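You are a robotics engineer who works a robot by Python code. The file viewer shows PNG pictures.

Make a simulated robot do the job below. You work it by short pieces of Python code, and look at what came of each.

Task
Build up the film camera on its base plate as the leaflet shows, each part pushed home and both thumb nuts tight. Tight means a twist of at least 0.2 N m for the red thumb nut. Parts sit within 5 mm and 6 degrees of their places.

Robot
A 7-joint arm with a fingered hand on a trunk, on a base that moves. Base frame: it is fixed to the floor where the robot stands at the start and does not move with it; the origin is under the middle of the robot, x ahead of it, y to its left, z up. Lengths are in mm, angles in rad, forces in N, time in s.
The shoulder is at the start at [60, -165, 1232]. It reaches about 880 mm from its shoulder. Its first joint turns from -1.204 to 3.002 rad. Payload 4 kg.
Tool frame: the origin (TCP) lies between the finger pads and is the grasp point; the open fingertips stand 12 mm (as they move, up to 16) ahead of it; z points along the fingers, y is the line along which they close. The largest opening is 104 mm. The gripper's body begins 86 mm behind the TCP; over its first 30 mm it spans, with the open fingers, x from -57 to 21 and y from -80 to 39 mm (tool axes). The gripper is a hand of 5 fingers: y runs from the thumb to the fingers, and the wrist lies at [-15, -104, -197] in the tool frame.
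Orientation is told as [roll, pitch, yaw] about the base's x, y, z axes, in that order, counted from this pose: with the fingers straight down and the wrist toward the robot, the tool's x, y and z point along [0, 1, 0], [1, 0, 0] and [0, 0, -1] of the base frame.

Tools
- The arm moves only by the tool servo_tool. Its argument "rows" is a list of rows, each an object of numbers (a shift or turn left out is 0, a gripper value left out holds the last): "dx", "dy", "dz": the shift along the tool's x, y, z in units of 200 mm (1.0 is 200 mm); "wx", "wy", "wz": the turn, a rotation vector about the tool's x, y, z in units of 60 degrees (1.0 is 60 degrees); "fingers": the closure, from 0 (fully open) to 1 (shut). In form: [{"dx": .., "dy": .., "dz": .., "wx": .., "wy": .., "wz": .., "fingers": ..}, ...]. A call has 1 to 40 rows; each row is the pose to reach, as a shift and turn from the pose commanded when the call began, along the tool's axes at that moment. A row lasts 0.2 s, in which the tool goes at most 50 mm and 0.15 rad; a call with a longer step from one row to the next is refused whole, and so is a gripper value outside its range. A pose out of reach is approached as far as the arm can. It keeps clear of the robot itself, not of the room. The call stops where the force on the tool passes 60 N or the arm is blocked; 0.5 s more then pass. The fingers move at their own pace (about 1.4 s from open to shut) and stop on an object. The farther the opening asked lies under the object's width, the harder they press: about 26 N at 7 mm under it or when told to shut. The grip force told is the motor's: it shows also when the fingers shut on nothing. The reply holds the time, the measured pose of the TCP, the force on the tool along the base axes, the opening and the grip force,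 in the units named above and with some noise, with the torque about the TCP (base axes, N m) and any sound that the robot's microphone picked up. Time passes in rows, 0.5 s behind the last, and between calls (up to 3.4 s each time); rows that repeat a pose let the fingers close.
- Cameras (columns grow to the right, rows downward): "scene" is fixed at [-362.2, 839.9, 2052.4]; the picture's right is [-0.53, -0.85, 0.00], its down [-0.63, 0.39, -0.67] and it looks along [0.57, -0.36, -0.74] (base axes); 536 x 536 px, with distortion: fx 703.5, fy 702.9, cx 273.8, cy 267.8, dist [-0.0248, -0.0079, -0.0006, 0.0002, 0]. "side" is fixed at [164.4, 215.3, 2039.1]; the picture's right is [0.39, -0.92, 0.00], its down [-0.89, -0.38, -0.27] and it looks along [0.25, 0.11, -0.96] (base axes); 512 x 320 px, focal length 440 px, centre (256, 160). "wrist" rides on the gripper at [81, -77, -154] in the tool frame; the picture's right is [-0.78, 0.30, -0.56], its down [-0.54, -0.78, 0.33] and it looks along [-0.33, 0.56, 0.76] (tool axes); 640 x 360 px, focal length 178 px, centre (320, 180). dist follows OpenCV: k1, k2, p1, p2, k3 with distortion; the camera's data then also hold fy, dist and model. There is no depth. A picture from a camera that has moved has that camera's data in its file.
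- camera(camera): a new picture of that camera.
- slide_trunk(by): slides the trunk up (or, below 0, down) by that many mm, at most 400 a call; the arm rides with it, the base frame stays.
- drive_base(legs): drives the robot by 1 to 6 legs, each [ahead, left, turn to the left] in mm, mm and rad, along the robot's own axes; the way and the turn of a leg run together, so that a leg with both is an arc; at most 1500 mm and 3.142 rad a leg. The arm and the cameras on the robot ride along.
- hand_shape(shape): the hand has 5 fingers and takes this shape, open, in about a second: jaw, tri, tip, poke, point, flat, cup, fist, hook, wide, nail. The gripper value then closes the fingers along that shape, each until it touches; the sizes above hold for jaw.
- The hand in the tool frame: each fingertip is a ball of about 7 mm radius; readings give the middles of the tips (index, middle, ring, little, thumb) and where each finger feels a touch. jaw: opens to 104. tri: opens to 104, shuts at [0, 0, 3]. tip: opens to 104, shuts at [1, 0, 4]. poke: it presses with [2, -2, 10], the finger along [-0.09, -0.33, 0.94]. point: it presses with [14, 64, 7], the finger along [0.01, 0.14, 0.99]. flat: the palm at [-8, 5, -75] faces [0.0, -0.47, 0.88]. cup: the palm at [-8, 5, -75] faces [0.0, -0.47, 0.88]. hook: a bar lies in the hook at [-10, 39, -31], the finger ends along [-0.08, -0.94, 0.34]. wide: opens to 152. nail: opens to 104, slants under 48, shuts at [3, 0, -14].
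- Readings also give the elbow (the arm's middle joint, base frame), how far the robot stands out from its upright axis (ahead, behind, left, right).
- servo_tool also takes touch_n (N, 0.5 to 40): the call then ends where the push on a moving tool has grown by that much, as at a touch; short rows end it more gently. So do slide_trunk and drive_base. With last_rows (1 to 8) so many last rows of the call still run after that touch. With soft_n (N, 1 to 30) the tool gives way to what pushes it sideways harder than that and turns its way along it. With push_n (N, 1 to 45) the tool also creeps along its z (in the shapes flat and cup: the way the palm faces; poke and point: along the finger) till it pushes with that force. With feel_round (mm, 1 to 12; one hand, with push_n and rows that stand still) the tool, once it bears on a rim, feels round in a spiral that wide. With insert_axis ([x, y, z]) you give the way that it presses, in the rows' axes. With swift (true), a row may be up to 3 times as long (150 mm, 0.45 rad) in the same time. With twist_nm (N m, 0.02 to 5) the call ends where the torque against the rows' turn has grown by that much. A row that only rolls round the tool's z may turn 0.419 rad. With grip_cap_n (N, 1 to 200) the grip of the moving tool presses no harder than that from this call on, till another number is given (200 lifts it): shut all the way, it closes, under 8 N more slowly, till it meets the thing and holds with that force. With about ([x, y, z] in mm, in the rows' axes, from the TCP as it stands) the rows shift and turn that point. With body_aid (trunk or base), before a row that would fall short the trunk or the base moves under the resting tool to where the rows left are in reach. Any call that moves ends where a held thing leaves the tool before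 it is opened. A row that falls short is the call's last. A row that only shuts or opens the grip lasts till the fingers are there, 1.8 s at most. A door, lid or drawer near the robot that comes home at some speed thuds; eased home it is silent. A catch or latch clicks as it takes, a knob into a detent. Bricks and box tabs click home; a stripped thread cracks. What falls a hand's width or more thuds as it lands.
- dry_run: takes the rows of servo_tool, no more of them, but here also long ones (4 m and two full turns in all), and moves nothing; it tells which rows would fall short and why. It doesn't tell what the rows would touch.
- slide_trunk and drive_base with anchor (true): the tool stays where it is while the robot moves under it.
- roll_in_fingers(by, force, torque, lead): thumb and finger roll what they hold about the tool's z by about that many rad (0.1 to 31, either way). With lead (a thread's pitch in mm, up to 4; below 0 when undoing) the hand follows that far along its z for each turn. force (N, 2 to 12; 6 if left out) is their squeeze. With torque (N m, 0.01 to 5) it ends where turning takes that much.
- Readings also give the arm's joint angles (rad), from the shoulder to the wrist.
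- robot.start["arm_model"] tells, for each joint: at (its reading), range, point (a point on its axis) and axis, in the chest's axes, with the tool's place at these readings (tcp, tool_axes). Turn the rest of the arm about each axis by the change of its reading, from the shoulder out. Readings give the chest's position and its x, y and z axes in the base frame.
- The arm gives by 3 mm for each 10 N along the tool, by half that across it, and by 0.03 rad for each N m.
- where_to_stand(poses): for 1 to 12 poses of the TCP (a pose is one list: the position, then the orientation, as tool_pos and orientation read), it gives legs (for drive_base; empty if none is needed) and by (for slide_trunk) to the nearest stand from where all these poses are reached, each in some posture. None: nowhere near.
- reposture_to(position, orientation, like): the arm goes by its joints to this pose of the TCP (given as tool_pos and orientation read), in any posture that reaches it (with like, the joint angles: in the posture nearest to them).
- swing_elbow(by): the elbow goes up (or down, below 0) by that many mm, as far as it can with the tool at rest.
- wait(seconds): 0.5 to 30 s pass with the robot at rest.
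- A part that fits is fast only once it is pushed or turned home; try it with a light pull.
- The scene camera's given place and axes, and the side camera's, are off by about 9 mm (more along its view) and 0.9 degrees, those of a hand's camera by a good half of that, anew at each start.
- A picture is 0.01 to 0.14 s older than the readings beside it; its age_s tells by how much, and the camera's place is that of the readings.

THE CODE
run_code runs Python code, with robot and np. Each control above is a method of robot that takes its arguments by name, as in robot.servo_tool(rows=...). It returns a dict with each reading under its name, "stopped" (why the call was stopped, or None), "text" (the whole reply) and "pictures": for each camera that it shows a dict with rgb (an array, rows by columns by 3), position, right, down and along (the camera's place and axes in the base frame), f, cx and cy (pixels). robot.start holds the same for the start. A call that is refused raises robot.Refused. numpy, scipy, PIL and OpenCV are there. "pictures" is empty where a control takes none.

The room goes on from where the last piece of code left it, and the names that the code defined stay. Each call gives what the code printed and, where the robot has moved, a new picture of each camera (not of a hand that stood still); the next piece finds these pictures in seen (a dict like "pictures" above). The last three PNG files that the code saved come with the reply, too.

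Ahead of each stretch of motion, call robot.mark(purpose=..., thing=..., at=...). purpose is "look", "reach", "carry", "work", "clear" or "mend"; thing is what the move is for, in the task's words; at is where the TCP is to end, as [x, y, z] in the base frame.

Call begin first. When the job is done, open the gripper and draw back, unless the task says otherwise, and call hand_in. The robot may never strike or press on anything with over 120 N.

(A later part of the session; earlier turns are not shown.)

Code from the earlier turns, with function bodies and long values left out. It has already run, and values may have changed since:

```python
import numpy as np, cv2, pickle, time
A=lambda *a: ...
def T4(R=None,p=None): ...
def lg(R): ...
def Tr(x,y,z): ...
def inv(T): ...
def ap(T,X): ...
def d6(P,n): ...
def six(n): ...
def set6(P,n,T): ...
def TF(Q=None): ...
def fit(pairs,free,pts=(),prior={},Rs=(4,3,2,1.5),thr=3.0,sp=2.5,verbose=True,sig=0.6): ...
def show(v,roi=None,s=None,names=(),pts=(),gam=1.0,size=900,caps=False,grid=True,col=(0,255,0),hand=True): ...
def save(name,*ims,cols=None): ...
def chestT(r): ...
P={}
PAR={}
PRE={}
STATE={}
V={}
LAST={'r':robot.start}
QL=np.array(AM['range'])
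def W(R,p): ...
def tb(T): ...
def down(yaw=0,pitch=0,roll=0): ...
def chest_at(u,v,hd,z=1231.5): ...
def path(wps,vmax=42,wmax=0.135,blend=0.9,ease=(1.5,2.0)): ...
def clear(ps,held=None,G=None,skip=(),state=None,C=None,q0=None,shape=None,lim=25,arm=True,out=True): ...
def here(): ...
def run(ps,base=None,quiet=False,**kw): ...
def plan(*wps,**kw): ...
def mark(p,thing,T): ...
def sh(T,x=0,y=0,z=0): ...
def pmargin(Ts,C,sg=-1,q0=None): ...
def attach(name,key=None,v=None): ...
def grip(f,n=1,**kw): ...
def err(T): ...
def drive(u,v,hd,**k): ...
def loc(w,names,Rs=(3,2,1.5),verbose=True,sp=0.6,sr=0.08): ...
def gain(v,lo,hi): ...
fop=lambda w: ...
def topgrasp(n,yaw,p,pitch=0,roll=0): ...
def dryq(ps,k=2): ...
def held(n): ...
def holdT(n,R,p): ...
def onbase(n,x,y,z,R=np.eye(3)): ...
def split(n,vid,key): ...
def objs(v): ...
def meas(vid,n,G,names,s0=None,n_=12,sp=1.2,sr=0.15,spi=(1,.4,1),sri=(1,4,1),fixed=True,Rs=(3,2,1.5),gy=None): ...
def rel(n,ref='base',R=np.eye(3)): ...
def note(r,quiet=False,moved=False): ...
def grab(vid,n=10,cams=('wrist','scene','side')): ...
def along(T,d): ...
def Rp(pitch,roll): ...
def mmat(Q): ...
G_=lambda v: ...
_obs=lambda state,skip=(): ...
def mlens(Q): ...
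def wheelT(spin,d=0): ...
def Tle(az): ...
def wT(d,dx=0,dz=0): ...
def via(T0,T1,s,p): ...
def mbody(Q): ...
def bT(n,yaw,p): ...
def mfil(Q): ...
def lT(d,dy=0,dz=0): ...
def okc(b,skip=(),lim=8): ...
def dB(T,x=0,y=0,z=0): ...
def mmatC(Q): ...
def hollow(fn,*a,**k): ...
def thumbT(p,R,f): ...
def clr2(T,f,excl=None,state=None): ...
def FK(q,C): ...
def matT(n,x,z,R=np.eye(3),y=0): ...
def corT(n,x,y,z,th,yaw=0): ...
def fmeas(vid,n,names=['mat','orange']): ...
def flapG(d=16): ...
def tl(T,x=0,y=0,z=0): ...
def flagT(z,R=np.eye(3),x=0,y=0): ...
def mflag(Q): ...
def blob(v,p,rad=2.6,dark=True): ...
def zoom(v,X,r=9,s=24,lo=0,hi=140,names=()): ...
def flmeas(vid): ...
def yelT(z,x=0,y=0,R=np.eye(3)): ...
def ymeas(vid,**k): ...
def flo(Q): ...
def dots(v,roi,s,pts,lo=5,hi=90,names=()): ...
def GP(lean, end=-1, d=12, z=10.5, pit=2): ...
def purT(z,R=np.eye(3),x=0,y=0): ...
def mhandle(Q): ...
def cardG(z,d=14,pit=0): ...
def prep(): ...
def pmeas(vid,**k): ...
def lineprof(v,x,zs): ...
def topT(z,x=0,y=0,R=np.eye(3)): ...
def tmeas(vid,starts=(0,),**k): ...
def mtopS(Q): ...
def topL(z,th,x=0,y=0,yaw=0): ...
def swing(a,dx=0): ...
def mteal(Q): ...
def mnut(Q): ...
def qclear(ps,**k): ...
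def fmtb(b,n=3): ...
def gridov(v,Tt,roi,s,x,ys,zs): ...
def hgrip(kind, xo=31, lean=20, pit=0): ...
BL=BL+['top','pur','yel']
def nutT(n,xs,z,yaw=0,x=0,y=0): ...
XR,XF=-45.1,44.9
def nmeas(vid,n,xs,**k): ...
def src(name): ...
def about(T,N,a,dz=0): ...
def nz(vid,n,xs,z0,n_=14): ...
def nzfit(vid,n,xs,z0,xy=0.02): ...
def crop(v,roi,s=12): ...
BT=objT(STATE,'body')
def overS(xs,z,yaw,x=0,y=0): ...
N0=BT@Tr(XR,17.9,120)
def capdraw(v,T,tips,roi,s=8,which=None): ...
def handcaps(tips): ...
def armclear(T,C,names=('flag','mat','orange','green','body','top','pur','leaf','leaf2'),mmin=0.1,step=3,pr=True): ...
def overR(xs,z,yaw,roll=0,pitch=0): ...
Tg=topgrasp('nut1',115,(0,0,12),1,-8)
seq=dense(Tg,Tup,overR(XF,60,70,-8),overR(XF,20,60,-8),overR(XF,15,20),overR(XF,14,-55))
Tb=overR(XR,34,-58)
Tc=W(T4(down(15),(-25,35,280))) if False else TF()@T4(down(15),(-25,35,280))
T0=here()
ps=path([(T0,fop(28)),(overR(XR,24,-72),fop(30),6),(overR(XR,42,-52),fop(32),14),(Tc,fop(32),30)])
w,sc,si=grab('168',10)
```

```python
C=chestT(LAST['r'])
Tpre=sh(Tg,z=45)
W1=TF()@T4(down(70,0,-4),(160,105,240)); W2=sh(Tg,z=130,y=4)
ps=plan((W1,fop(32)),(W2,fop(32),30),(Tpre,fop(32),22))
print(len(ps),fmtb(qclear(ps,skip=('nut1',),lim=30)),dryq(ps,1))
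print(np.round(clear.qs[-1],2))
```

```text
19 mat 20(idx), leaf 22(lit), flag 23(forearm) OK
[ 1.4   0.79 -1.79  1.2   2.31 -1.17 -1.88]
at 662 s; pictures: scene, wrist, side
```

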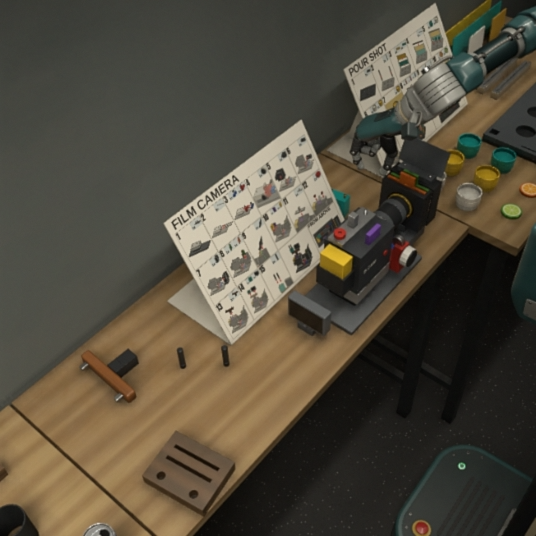

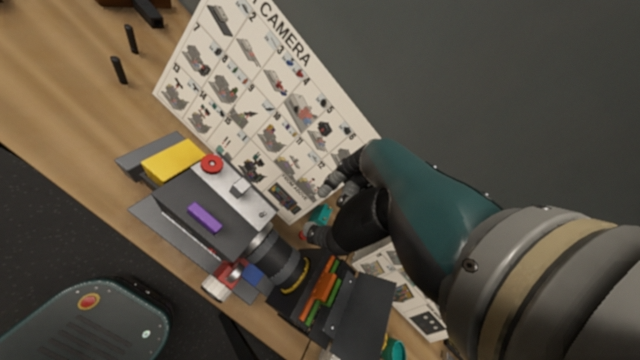

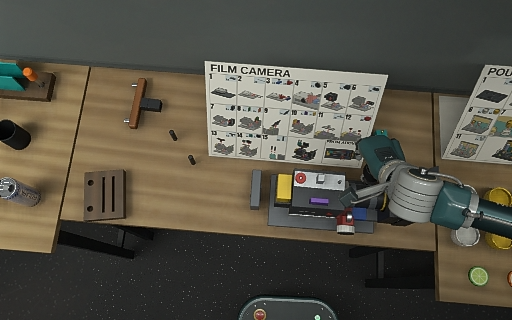

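```python
mark('reach','second red thumb nut',Tg)
r=run(ps)
w,sc,si=grab('169',10); loc(w,['leaf','base','body','mat','teal','nut1','lens','blue'],sp=3,sr=0.3)
err(Tpre); print(r['joint angles'],np.round(ap(inv(TF()),A(*r['elbow']))))
save('a.png',show(gain(w,0,200),(160,60,480,330),s=4,names=['nut1','teal','mat','body','base','leaf']))
```

```text
t 666.0 stop:None | tcp [178.9 107.3  57.5] F [ 0.4  0.7 -0.4] M [0.03 0.02 0.01] open 30.5 grip 0.1 
loc [-0.32 -0.55 -0.43  0.02 -0.15 -0.01]
err tool axes [ 0.66  1.16 -1.05] [0.37 0.05 0.29]
[1.389, 0.799, -1.766, 1.223, 2.276, -1.164, -1.85] [ 397. -139.  366.]
at 666 s; pictures: scene, wrist, side, a.png
```

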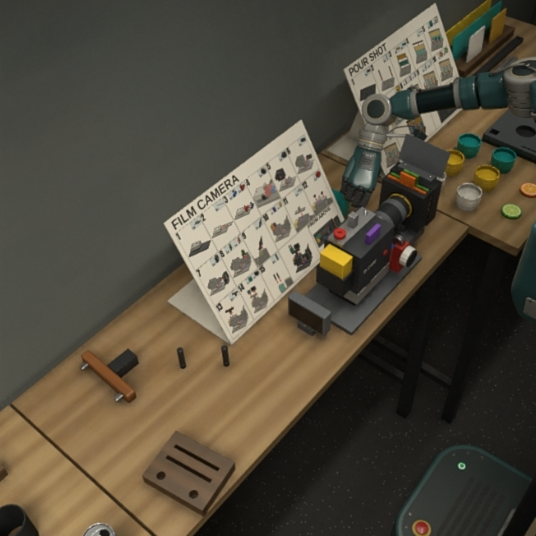

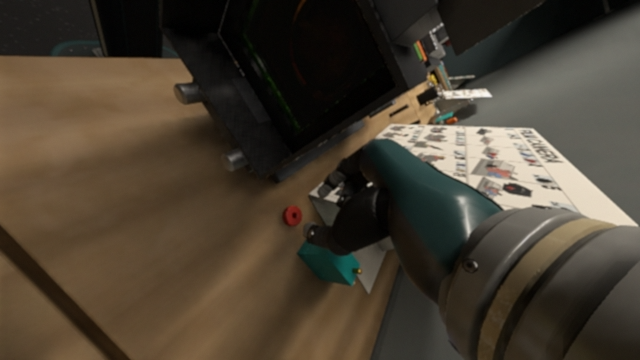

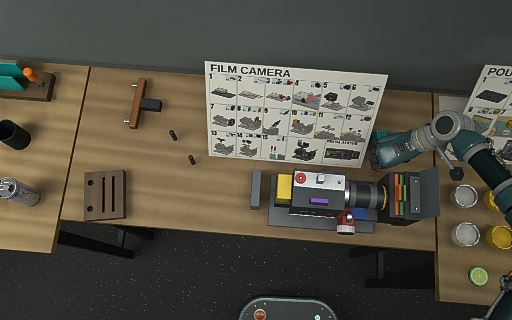

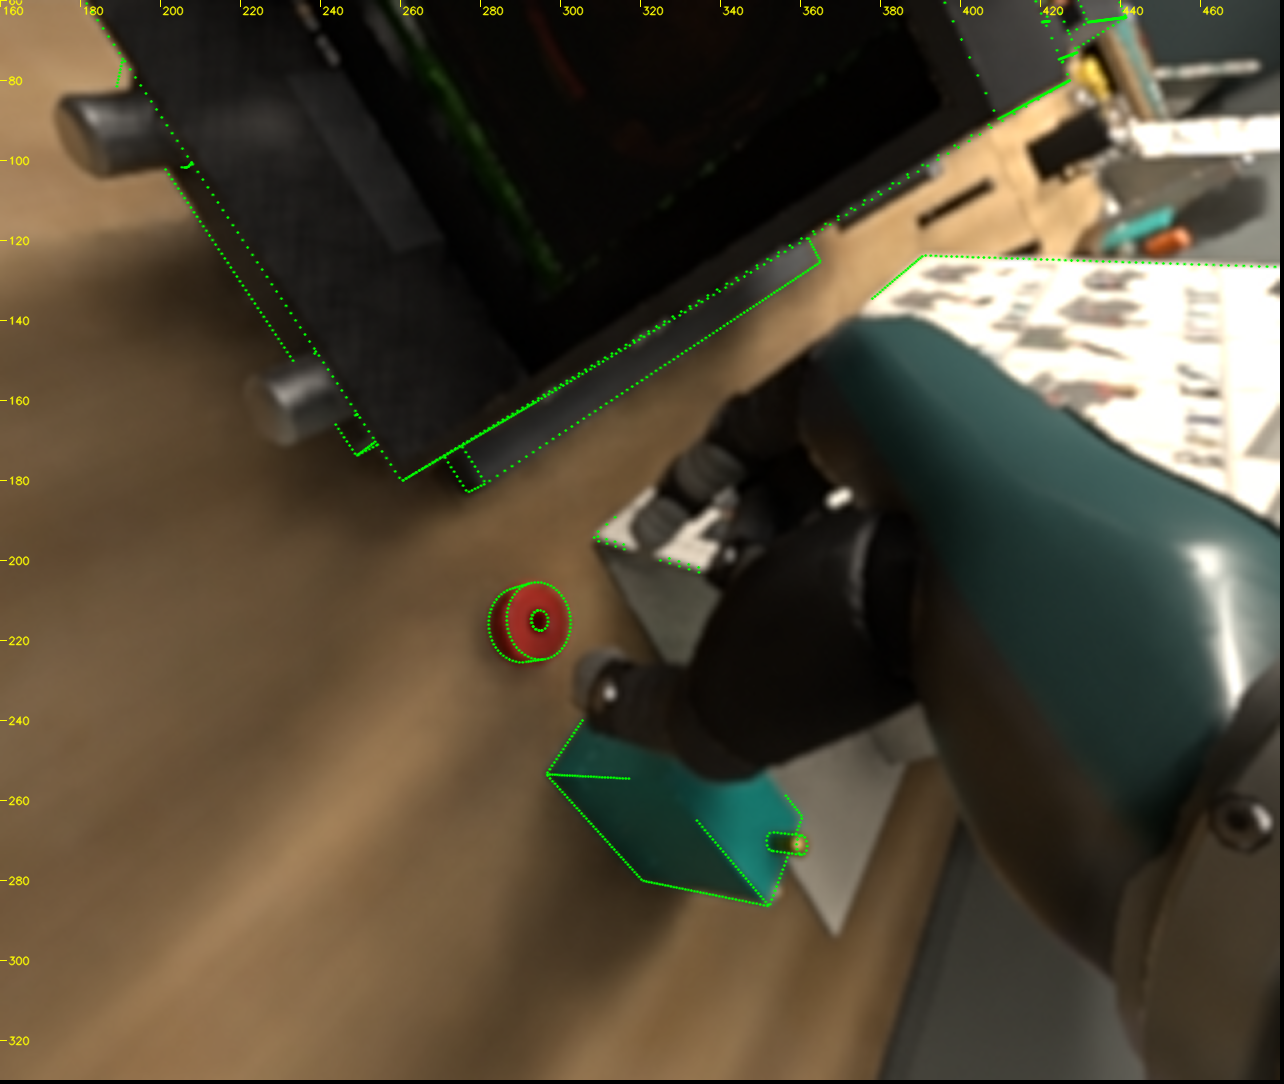

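```python
Tg=tl(topgrasp('nut1',115,(0,0,8.8),1,-8),0,0,-3.3)
ps=plan((sh(Tg,z=8),fop(32),12),(Tg,fop(32),5))
print(fmtb(qclear(ps,skip=('nut1',),lim=20)))
mark('reach','second red thumb nut',Tg)
r=run(ps,touch_n=3); err(Tg)
w,sc,si=grab('170',10); loc(w,['leaf','base','mat','teal','nut1'],sp=1.5,sr=0.15); err(Tg)
save('a.png',show(gain(w,0,160),(270,160,380,280),s=7,names=['nut1','teal','mat','leaf']))
```

```text
table 1(idx), teal 8(lit), leaf 11(lit)
t 668.4 stop:None | tcp [182.5 109.6  11.3] F [ 0.7  0.2 -0.7] M [ 0.05 -0.02 -0.01] open 30.5 grip 0.0 
err tool axes [ 0.05 -2.51  0.72] [ 0.1  -0.11  0.13]
loc [-0.52 -0.81 -1.28  0.09 -0.03 -0.11]
err tool axes [-0.15 -2.77 -0.13] [0.17 0.01 0.04]
at 668 s; pictures: scene, wrist, side, a.png
```

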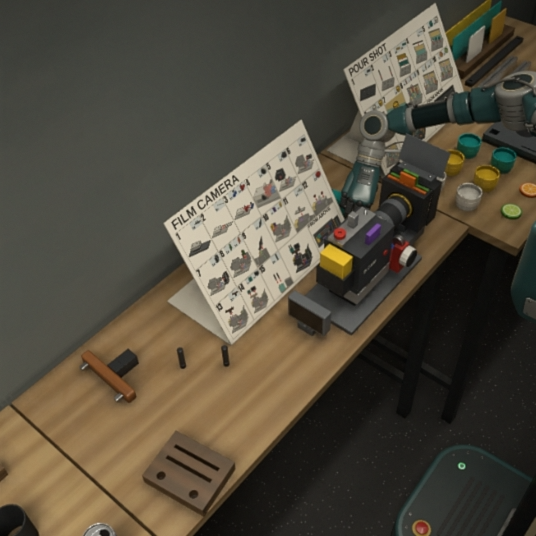

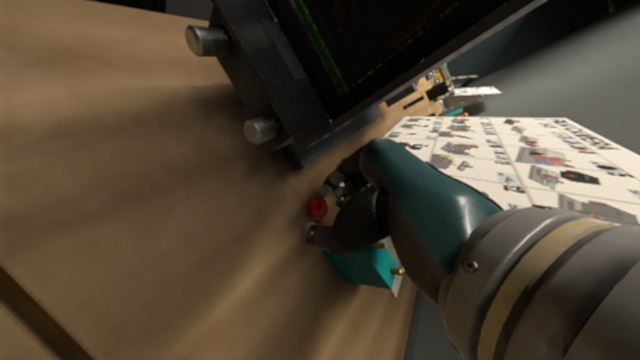

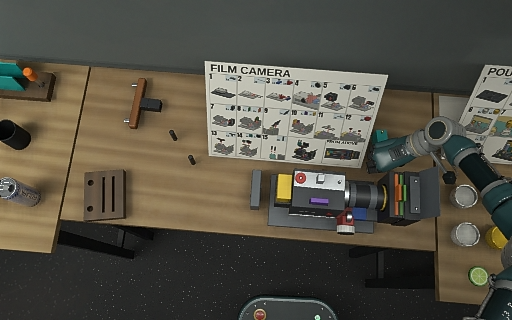

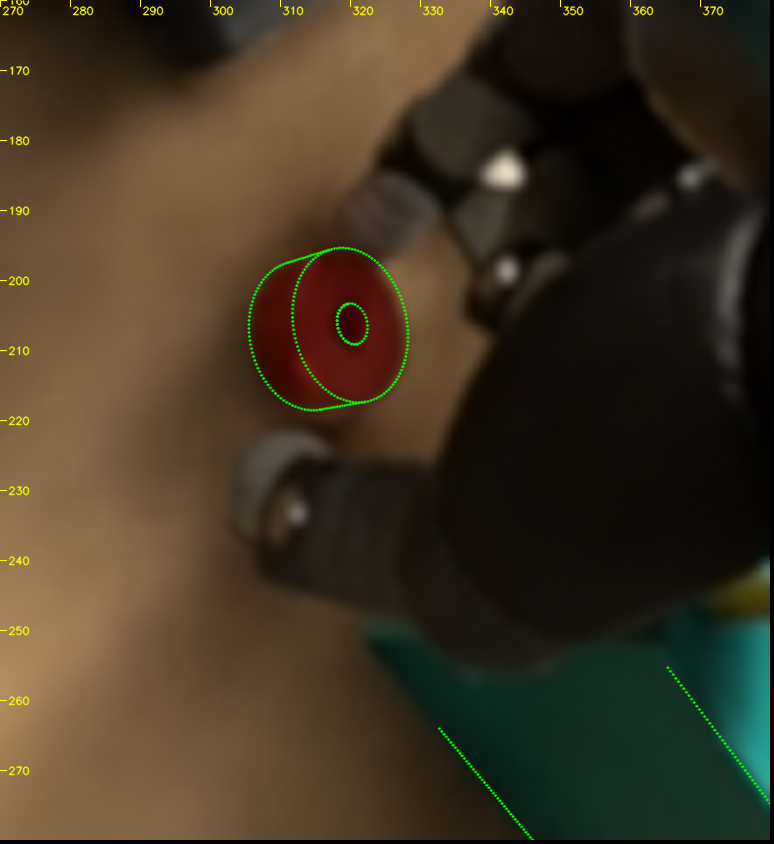

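```python
T1=tl(here(),0.1,2.5,0)
r=run([(T1,fop(29)),(T1,1.0),(T1,1.0)],grip_cap_n=7)
print(r['fingertips'])
attach('nut1')
w,sc,si=meas('171','nut1',held('nut1').copy(),['leaf','base','mat','teal'],spi=(1,1,.3),sri=(1,1,.01),fixed=False)
print(held('nut1'))
save('a.png',show(gain(w,0,120),(285,175,355,245),s=10,names=['nut1','teal']))
```

```text
t 670.0 stop:None | tcp [180.2 108.4  12.5] F [-1.3  0.1  0. ] M [-0.    0.06 -0.01] open 20.1 grip 7.3 {'mean force': [0.21, 0.14, 0.24], 'touch': [[1.7, 10.4, 3.5], None, None, None, [-0.5, -12.6, 3.1]]}
[[1.4, 16.2, 3.5], [-8.0, -4.4, -53.9], [-23.5, -7.1, -62.1], [-36.7, -8.2, -66.8], [0.6, -18.3, 1.6]]
loc [ 0.09 -0.67 -0.32  0.11  0.03 -0.06] inhand [-0.32  0.57 -0.01  0.08  0.06 -0.  ]
[[ 0.42 -0.9  -0.14  0.92]
 [-0.91 -0.42  0.02  0.32]
 [-0.07  0.12 -0.99 12.4 ]
 [ 0.    0.    0.    1.  ]]
at 670 s; pictures: scene, wrist, side, a.png
```

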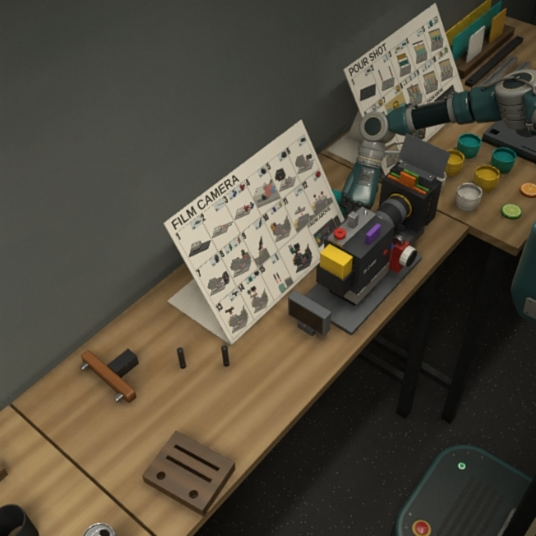

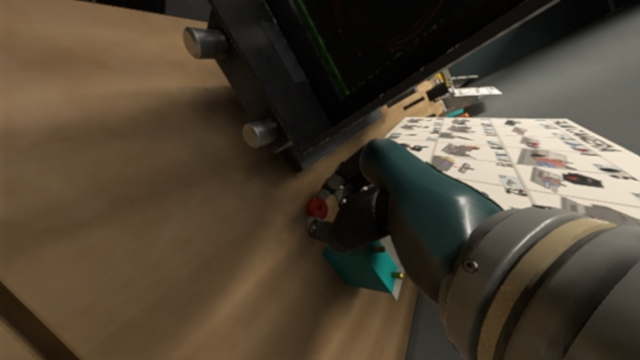

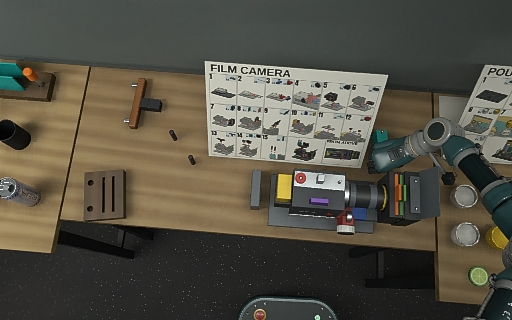

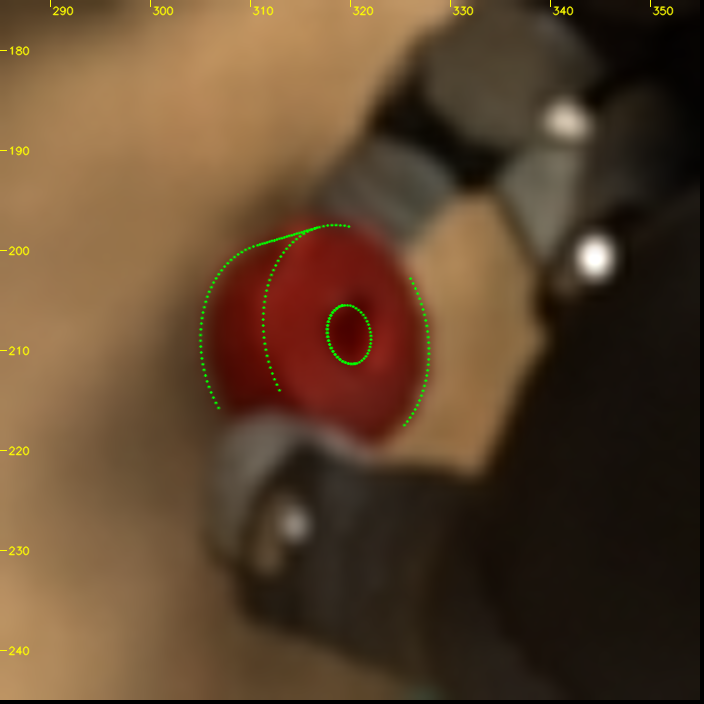

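```python
T0=here()
Tp=nutT('nut1',XF,24,60)
W1=sh(T0,z=30); W2=sh(T0,z=150,y=3); W3=via(sh(T0,z=215),Tp,0.45,(135,85,250)) 
W4=nutT('nut1',XF,45,62,6,6)
ps=plan((W1,1.0,12),(W2,1.0,28),(W3,1.0,28),(W4,1.0,24),(Tp,1.0,10))
print(len(ps),fmtb(qclear(ps[2:],held='nut1',skip=('nut1',),lim=30)),dryq(ps,1))
for p in ps: print(np.round(tb(p[0])[:3,3]),end=' ')
```

```text
19 body* 14(HELD), top 15(idx), body 17(idx) OK
[180. 108.  15.] [180. 108.  27.] [180. 108.  42.] [180. 109.  64.] [180. 109.  90.] [180. 110. 118.] [178. 109. 145.] [173. 107. 171.] [162. 101. 196.] [150.  94. 219.] [137.  85. 237.] [121.  73. 246.] [103.  59. 247.] [ 84.  45. 245.] [ 67.  31. 243.] [ 55.  21. 238.] [ 49.  16. 230.] [ 46.  14. 223.] [ 46.  13. 221.]
at 670 s; pictures: scene, wrist, side
```

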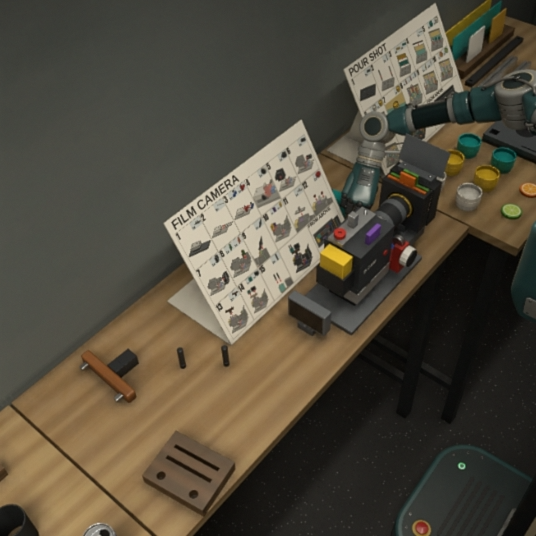

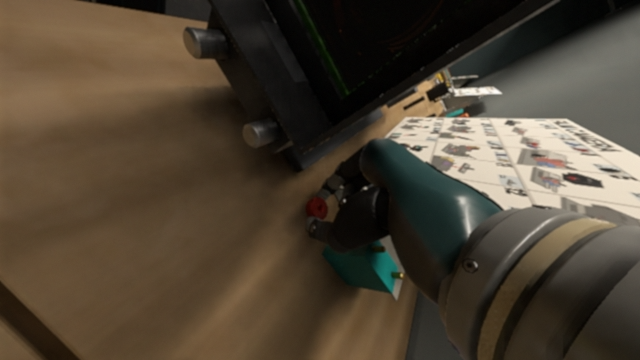

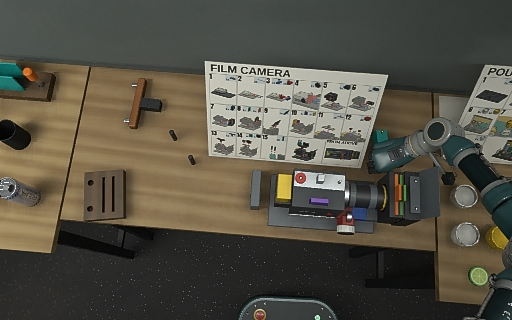

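```python
mark('carry','second red thumb nut',nutT('nut1',XF,7,60))
r=run(ps)
w,sc,si=nmeas('172','nut1',XF)
print(r['joint angles'],r.get("joints allow a turn about the tool's z of"))
```

```text
t 674.1 stop:None | tcp [ 47.6  13.1 224. ] F [ 0.5 -0.1 -0.4] M [-0.03 -0.04  0.01] open 19.2 grip 6.8 {'touch': [[1.6, 10.9, 4.4], None, None, None, [-1.1, -12.3, 2.7]]}
loc [ 0.1   0.65  0.39  0.03  0.14 -0.13] inhand [ 0.34 -0.29  0.09  0.36 -3.02 -0.  ]
nut-stud [ 1.57  0.22 26.27] axis [-1.21 -2.31]
[1.991, 0.89, -2.039, 2.18, 1.353, -0.7, 0.346] [2.443, -3.316]
at 674 s; pictures: scene, wrist, side, a.png
```

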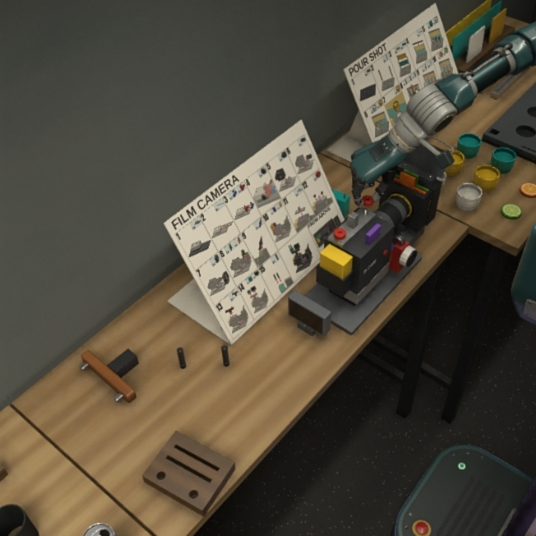

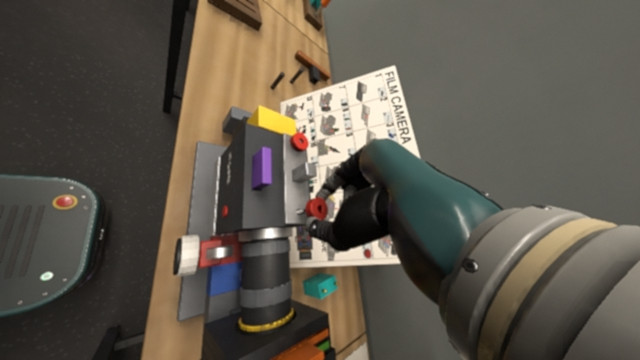

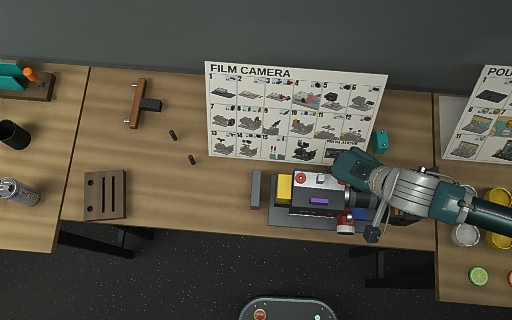

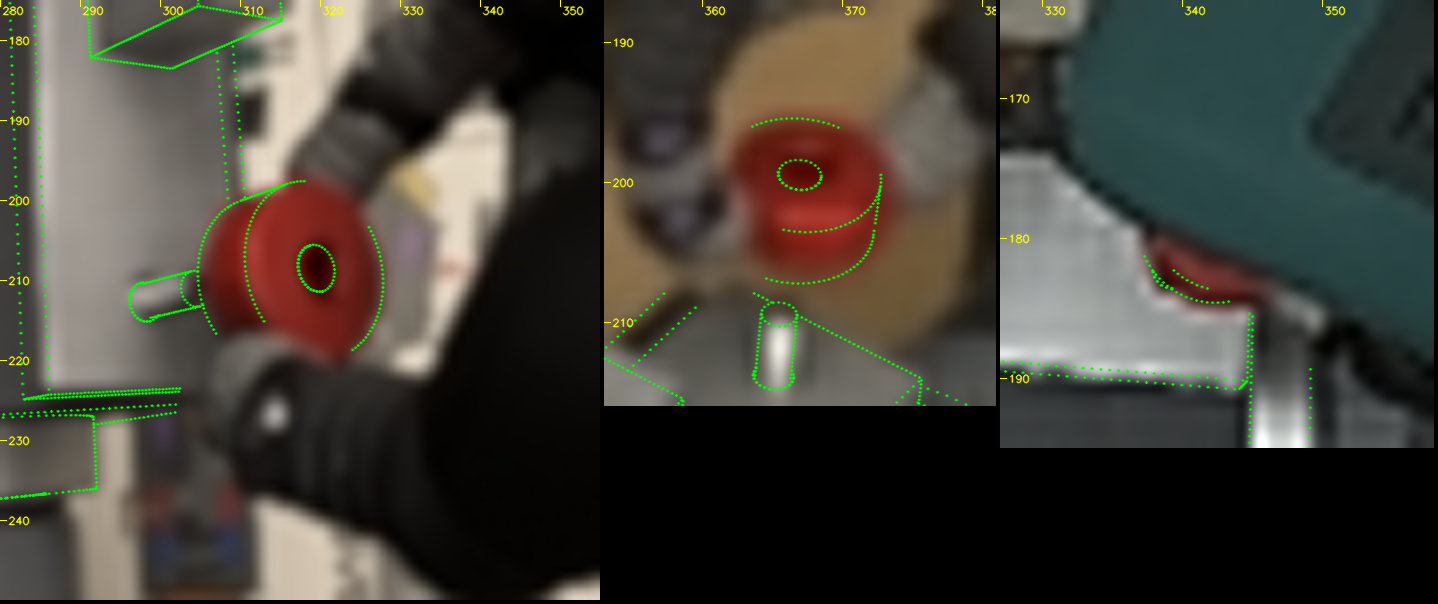

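```python
def tiltfit(vid,n,G,cams=('wr',)):
    key='tmpT'; old=STATE[n]; PAR[key]='tool'; PRE[key]=G; set6(P,key,np.eye(4)); vs=[V[c+vid] for c in cams]; sv=[dict(v['state']) for v in vs]
    for v in vs: v['state']=dict(v['state']); v['state'][n]=key
    pr={k:(0,(1,1,.5,4,6,.01)[i]) for i,k in enumerate(six(key))}
    fit([(v,[n]) for v in vs],list(pr),prior=pr,Rs=(2,1.5,1.2),sp=1.8,verbose=False)
    print(vid,cams,np.round([P[k] for k in six(key)],2))
    for v,s in zip(vs,sv): v['state']=s
G171=d6(P,'nut1H171')@PRE['nut1H171']
tiltfit('171','nut1',G171); tiltfit('172','nut1',G171); tiltfit('172','nut1',G171,('wr','sc'))
save('a.png',show(gain(V['wr171'],0,130),(298,190,335,228),s=18),show(gain(V['wr172'],0,170),(298,190,335,228),s=18))
```

```text
171 ('wr',) [-0.35  0.36 -0.02  1.64  2.34 -0.  ]
172 ('wr',) [ 0.39 -0.27  0.15  1.48 -4.41 -0.  ]
172 ('wr', 'sc') [ 0.47 -0.32  0.02  1.28 -4.03 -0.  ]
at 674 s; pictures: a.png
```

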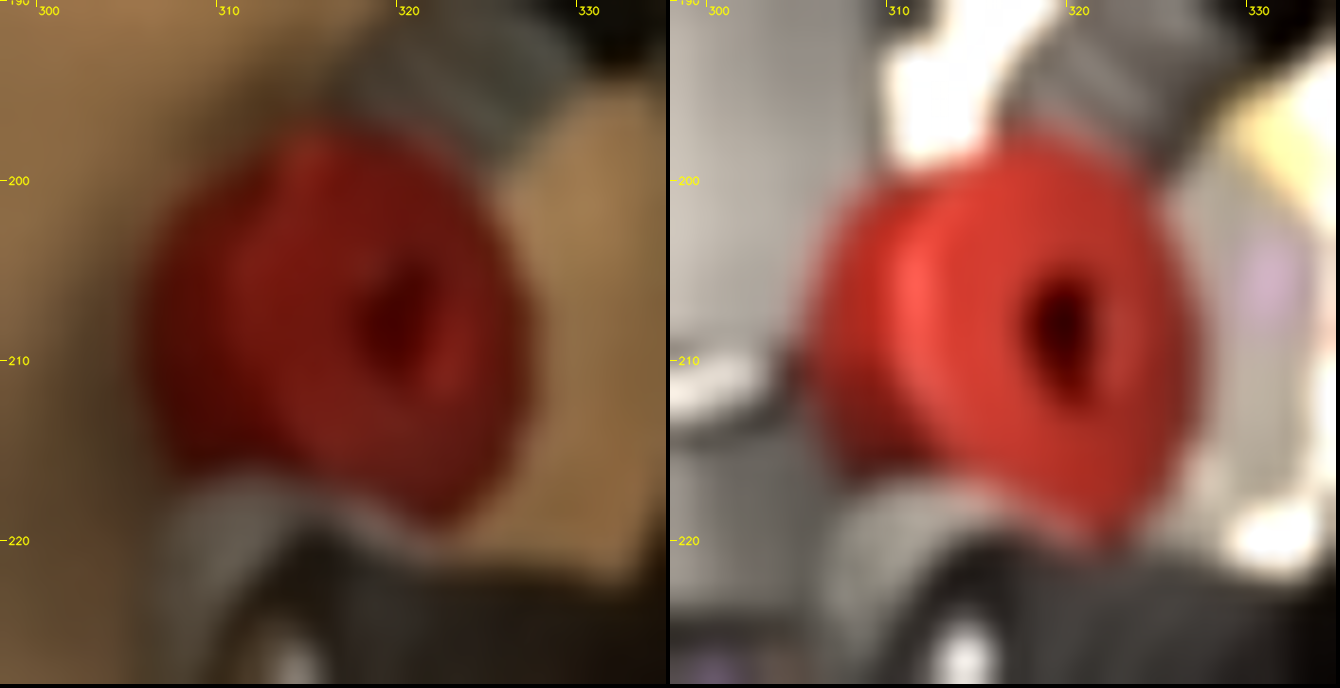

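```python
PAR['nut1Hb']='tool'; PRE['nut1Hb']=G171; set6(P,'nut1Hb',Tr(0.1,-0.1,0)); STATE['nut1']='nut1Hb'
Tn=nutT('nut1',XF,17,60)
r=run(plan((Tn,1.0,5)))
w,sc,si=nmeas('173','nut1',XF,sri=(.3,.3,.01))
```

```text
t 675.2 stop:None | tcp [ 45.1  13.5 213.1] F [0.2 0.2 0.5] M [-0.01  0.01  0.01] open 19.1 grip 7.2 {'touch': [[0.7, 11.9, 3.8], None, None, None, [-1.3, -10.9, 2.9]]}
loc [-0.06  0.9  -0.34 -0.07  0.14 -0.14] inhand [ 0.05 -0.28 -0.14  0.01 -0.06 -0.  ]
nut-stud [-0.5  -0.05 16.77] axis [-0.08  0.23]
at 675 s; pictures: scene, wrist, side, a.png
```

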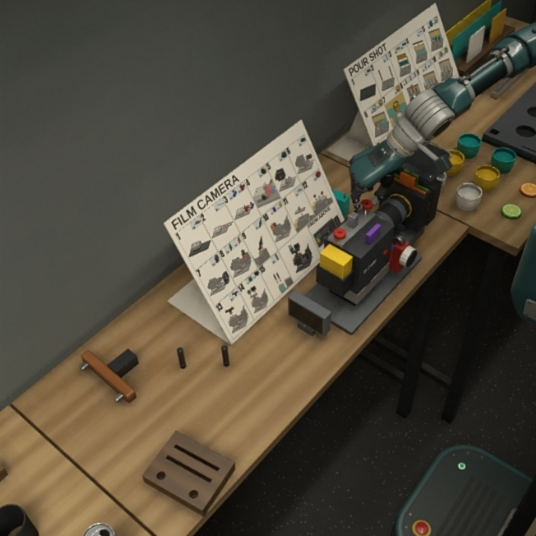

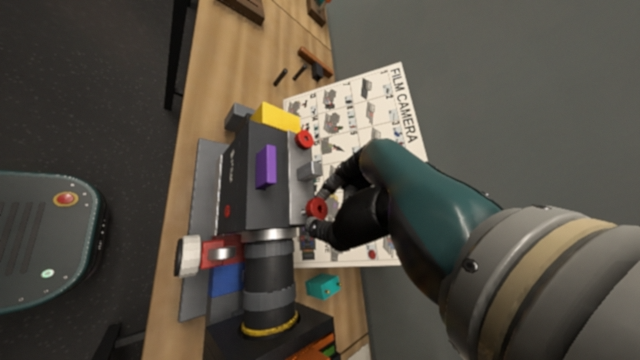

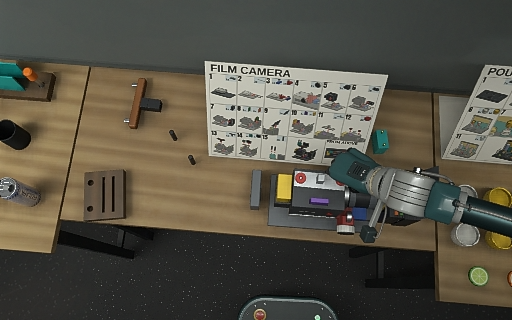

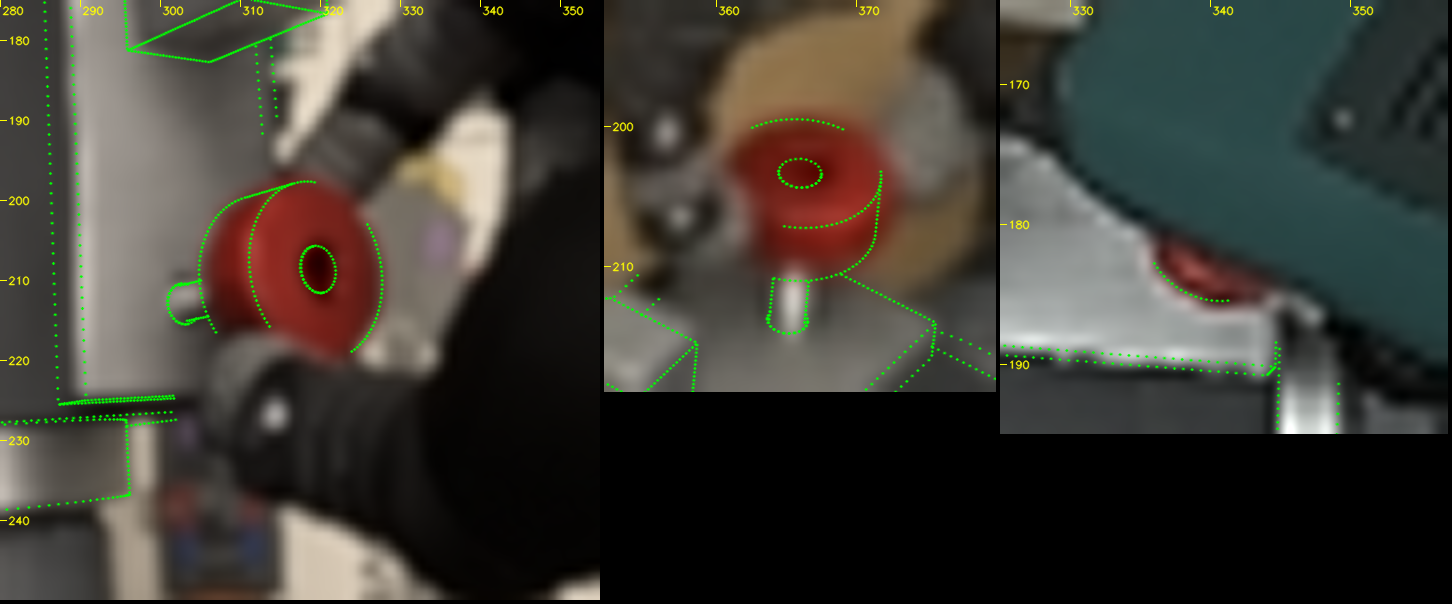

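```python
ps=[(nutT('nut1',XF,z,60),1.0) for z in np.arange(15.5,5,-1.5)]
mark('carry','second red thumb nut',ps[-1][0])
r=run(ps,touch_n=2)
w,sc,si=nmeas('174','nut1',XF,sri=(.6,.6,.01))
```

```text
t 678.2 stop:stopped in row 7: the force on the tool changed by as much as was asked; the commanded pose now lies on the row's line, as far along as the tool got | tcp [ 44.2  14.5 203.1] F [ 1.1 -0.4 -0.1] M [-0.01 -0.02 -0.02] open 20.2 grip 6.7 {'touch': [[1.1, 11.2, 3.5], None, None, None, [0.2, -12.6, 3.0]], 'stopped in row 7': "the force on the tool changed by as much as was asked; the commanded pose now lies on the row's line, as far along as the tool got"}
loc [-0.46  0.24  0.23  0.04  0.18 -0.08] inhand [ 0.01 -0.34 -0.08  0.01 -0.29 -0.  ]
nut-stud [-0.03  0.81  5.61] axis [-0.56 -0.31]
at 678 s; pictures: scene, wrist, side, a.png
```

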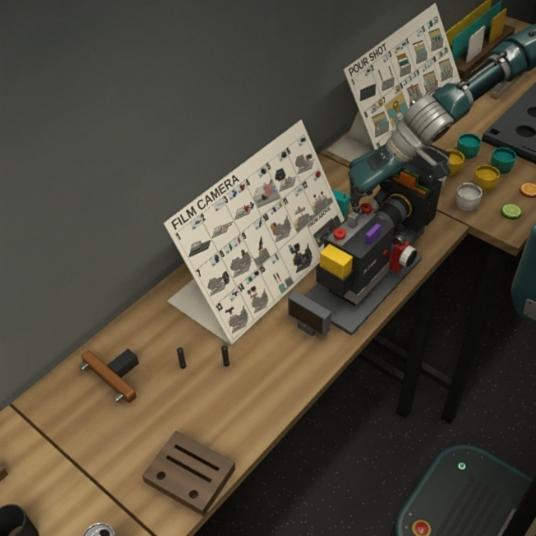

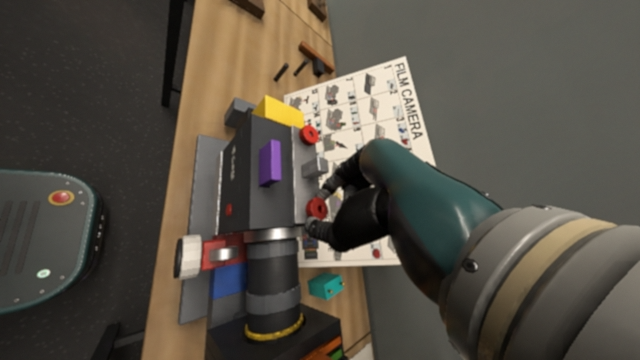

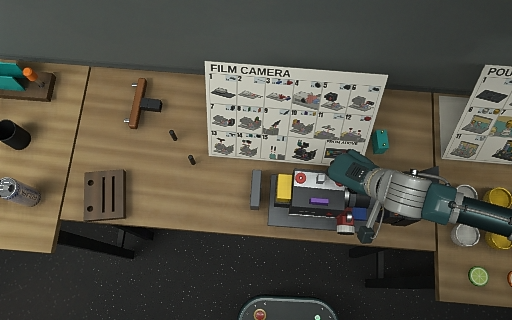

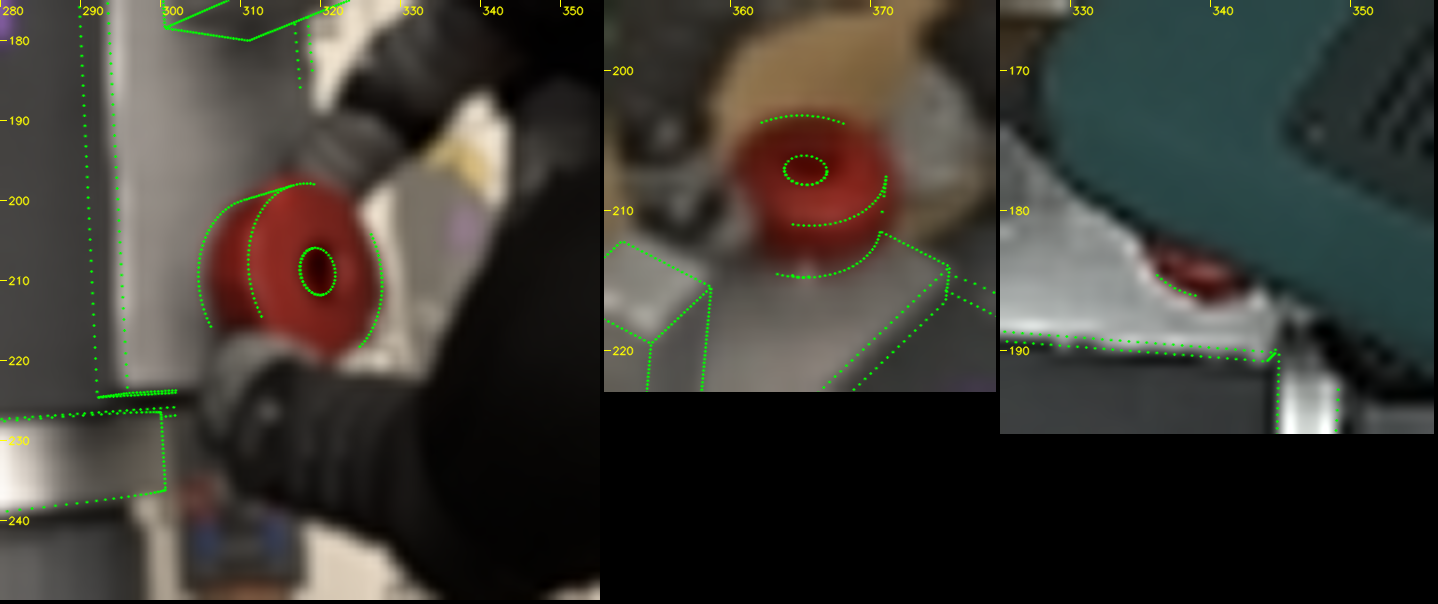

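```python
T0=here(); cp=(inv(BT)@T0@Tr(0,0,3.3))[:3,3]; print(cp-A(XF,17.9,115.8))
yaw0=np.degrees(np.arctan2(-tb(T0)[0,1],tb(T0)[1,1])); print(yaw0)
ps=[]
for s in np.linspace(0.1,1,10):
    rl=-8*(1-np.clip((s-0.3)/0.7,0,1)); 
    ps.append((BT@T4(down(60-45*s,1*(1-s),rl),cp+s*A(XF-cp[0],17.9-cp[1],0)*0.7)@Tr(0,0,-3.3),None))
print(np.round((inv(T0)@ps[0][0])[:3,3],2),np.degrees(lg(inv(T0)@ps[0][0])))
print(fmtb(qclear([(T,fop(20)) for T,_ in ps],skip=('nut1',))))
mark('work','second red thumb nut',ps[-1][0])
r=run(ps,push_n=2,twist_nm=0.15)
print(r['fingertips'],r['joint angles'],r.get("joints allow a turn about the tool's z of"))
w,sc,si=nz('175','nut1',XF,7)
```

```text
[-0.45  0.7  14.56]
60.02643653486957
[ 0.01 -0.03 -0.  ] [0.35 0.31 4.67]
top 5(idx), body 7(idx)
t 680.6 stop:None | tcp [ 45.7  14.1 201.7] F [2.8 1.1 1.6] M [0.04 0.01 0.  ] open 18.3 grip 7.4 {'touch': [[1.1, 11.0, 3.5], None, None, None, [-0.1, -12.1, 2.2]]}
[[-0.3, 15.4, 3.9], [-8.2, -3.7, -59.0], [-25.3, -3.4, -66.6], [-36.5, -6.1, -70.5], [0.0, -16.5, 3.2]] [1.824, 0.785, -1.899, 2.258, 0.953, -1.175, 1.431] [1.745, -4.014]
loc [-0.28  0.42 -0.08 -0.05  0.15 -0.28]
nut [ 0.22 -0.06  6.76] tcp [ 0.1   0.09 17.04]
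at 681 s; pictures: scene, wrist, side, a.png
```

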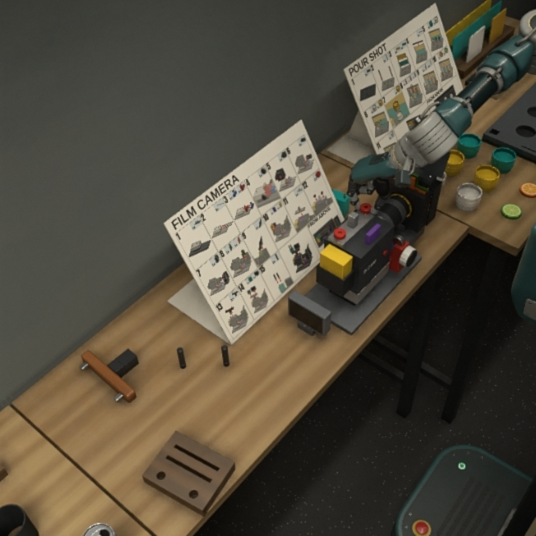

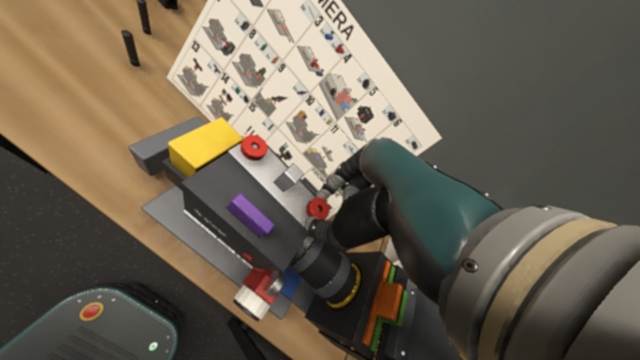

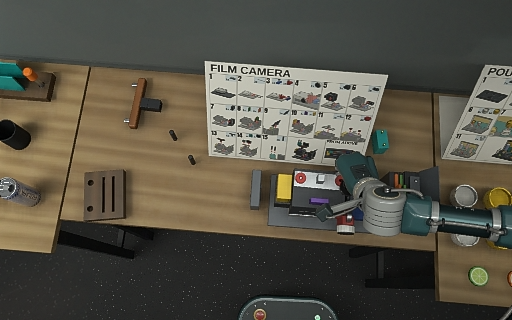

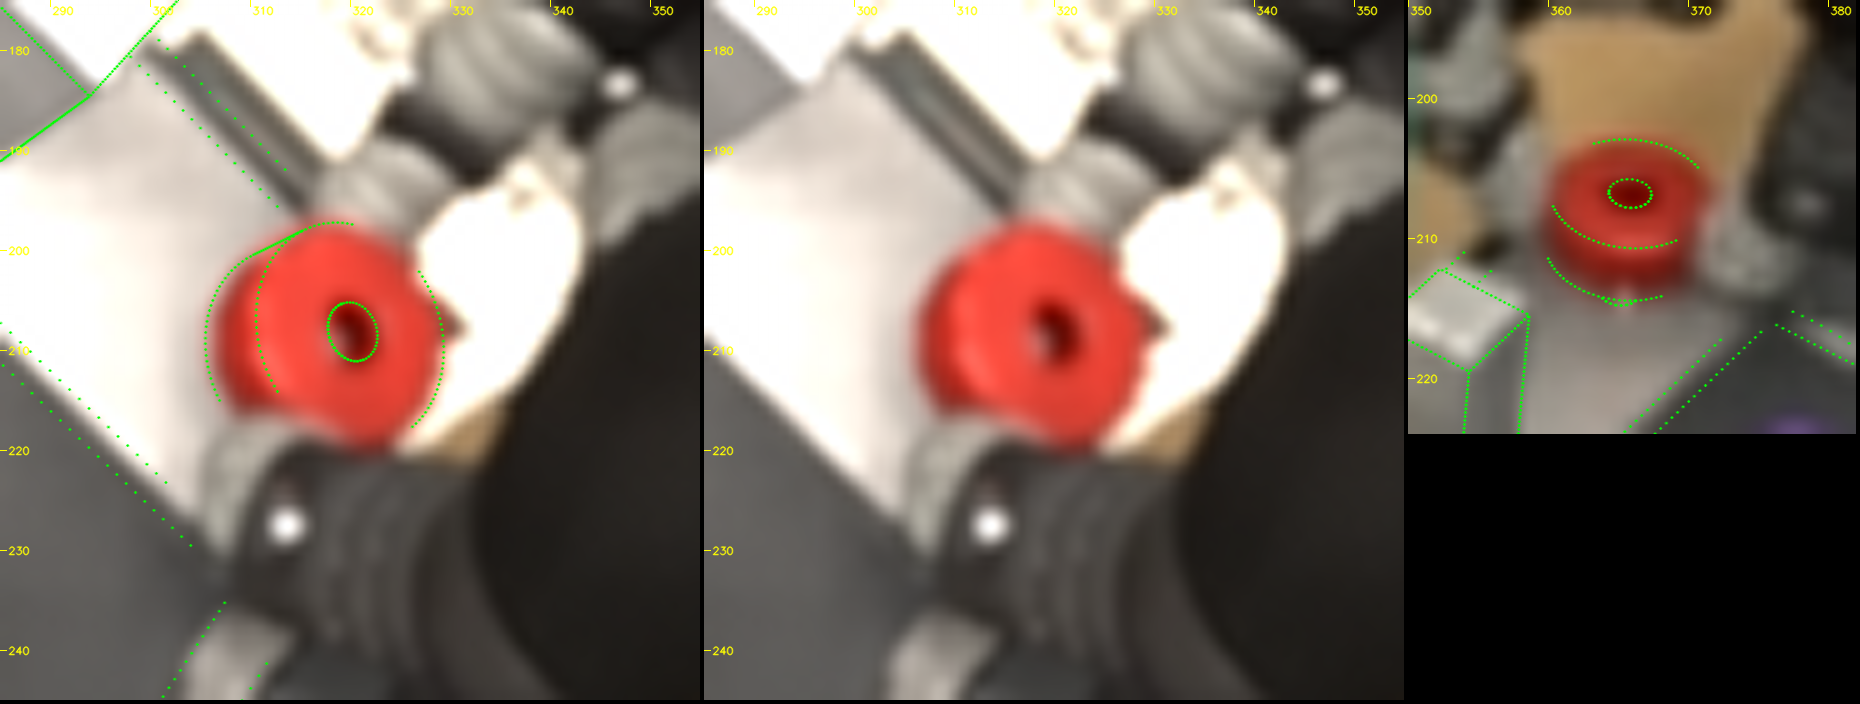

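```python
mark('work','second red thumb nut',sh(here(),z=-3.3))
r=note(robot.roll_in_fingers(by=19,lead=1.1,force=7))
print(r['text']); LAST['f']=fop(r['opening'])
w,sc,si=nz('176','nut1',XF,3.5)
```

```text
t 738.0 stop:None | tcp [ 45.4  14.3 198.1] F [ 0.1  0.6 -0.4] M [-0.01 -0.02 -0.04] open 26.4 grip 0.0 {'touch': [[9.6, 20.8, 11.7], None, None, None, None], 'fingers rolled': 18.972, 'strokes': 29}
t: 738.0
tool_pos: [451.2, 128.9, 1061.1]
orientation: [0.007, -0.004, 0.577]
force: [0.6, 0.1, -0.4]
ft_torque: [-0.02, 0.0, -0.04]
opening: 26.4
grasp_force: 0.0
shape: tip
fingertips: [[6.2, 20.0, 3.1], [-8.3, -4.0, -52.1], [-24.4, -4.4, -58.8], [-36.9, -7.4, -65.5], [-6.3, -21.3, 3.2]]
touch: [[9.6, 20.8, 11.7], -, -, -, -]
joint angles: [1.815, 0.785, -1.904, 2.258, 0.939, -1.169, 1.433]
elbow: [417.9, -249.2, 1329.1]
trunk travel left (down, up): [-770.0, 140.0]
robot x, y, heading: [-9.0, 10.9, 0.354]
stands out: [516.0, 240.0, 240.0, 467.0]
chest position: [-3.4, 9.5, 1275.1]
chest axes: [[0.9382, 0.3462, -0.0024], [-0.3462, 0.9382, 0.0024], [0.003, -0.0014, 1.0]]
fingers rolled: 18.972
strokes: 29
loc [ 0.31  0.42  0.58 -0.05  0.1  -0.19]
nut [ 0.1  -0.08  3.04] tcp [-0.87 -0.23 12.65]
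at 738 s; pictures: scene, wrist, side, a.png
```

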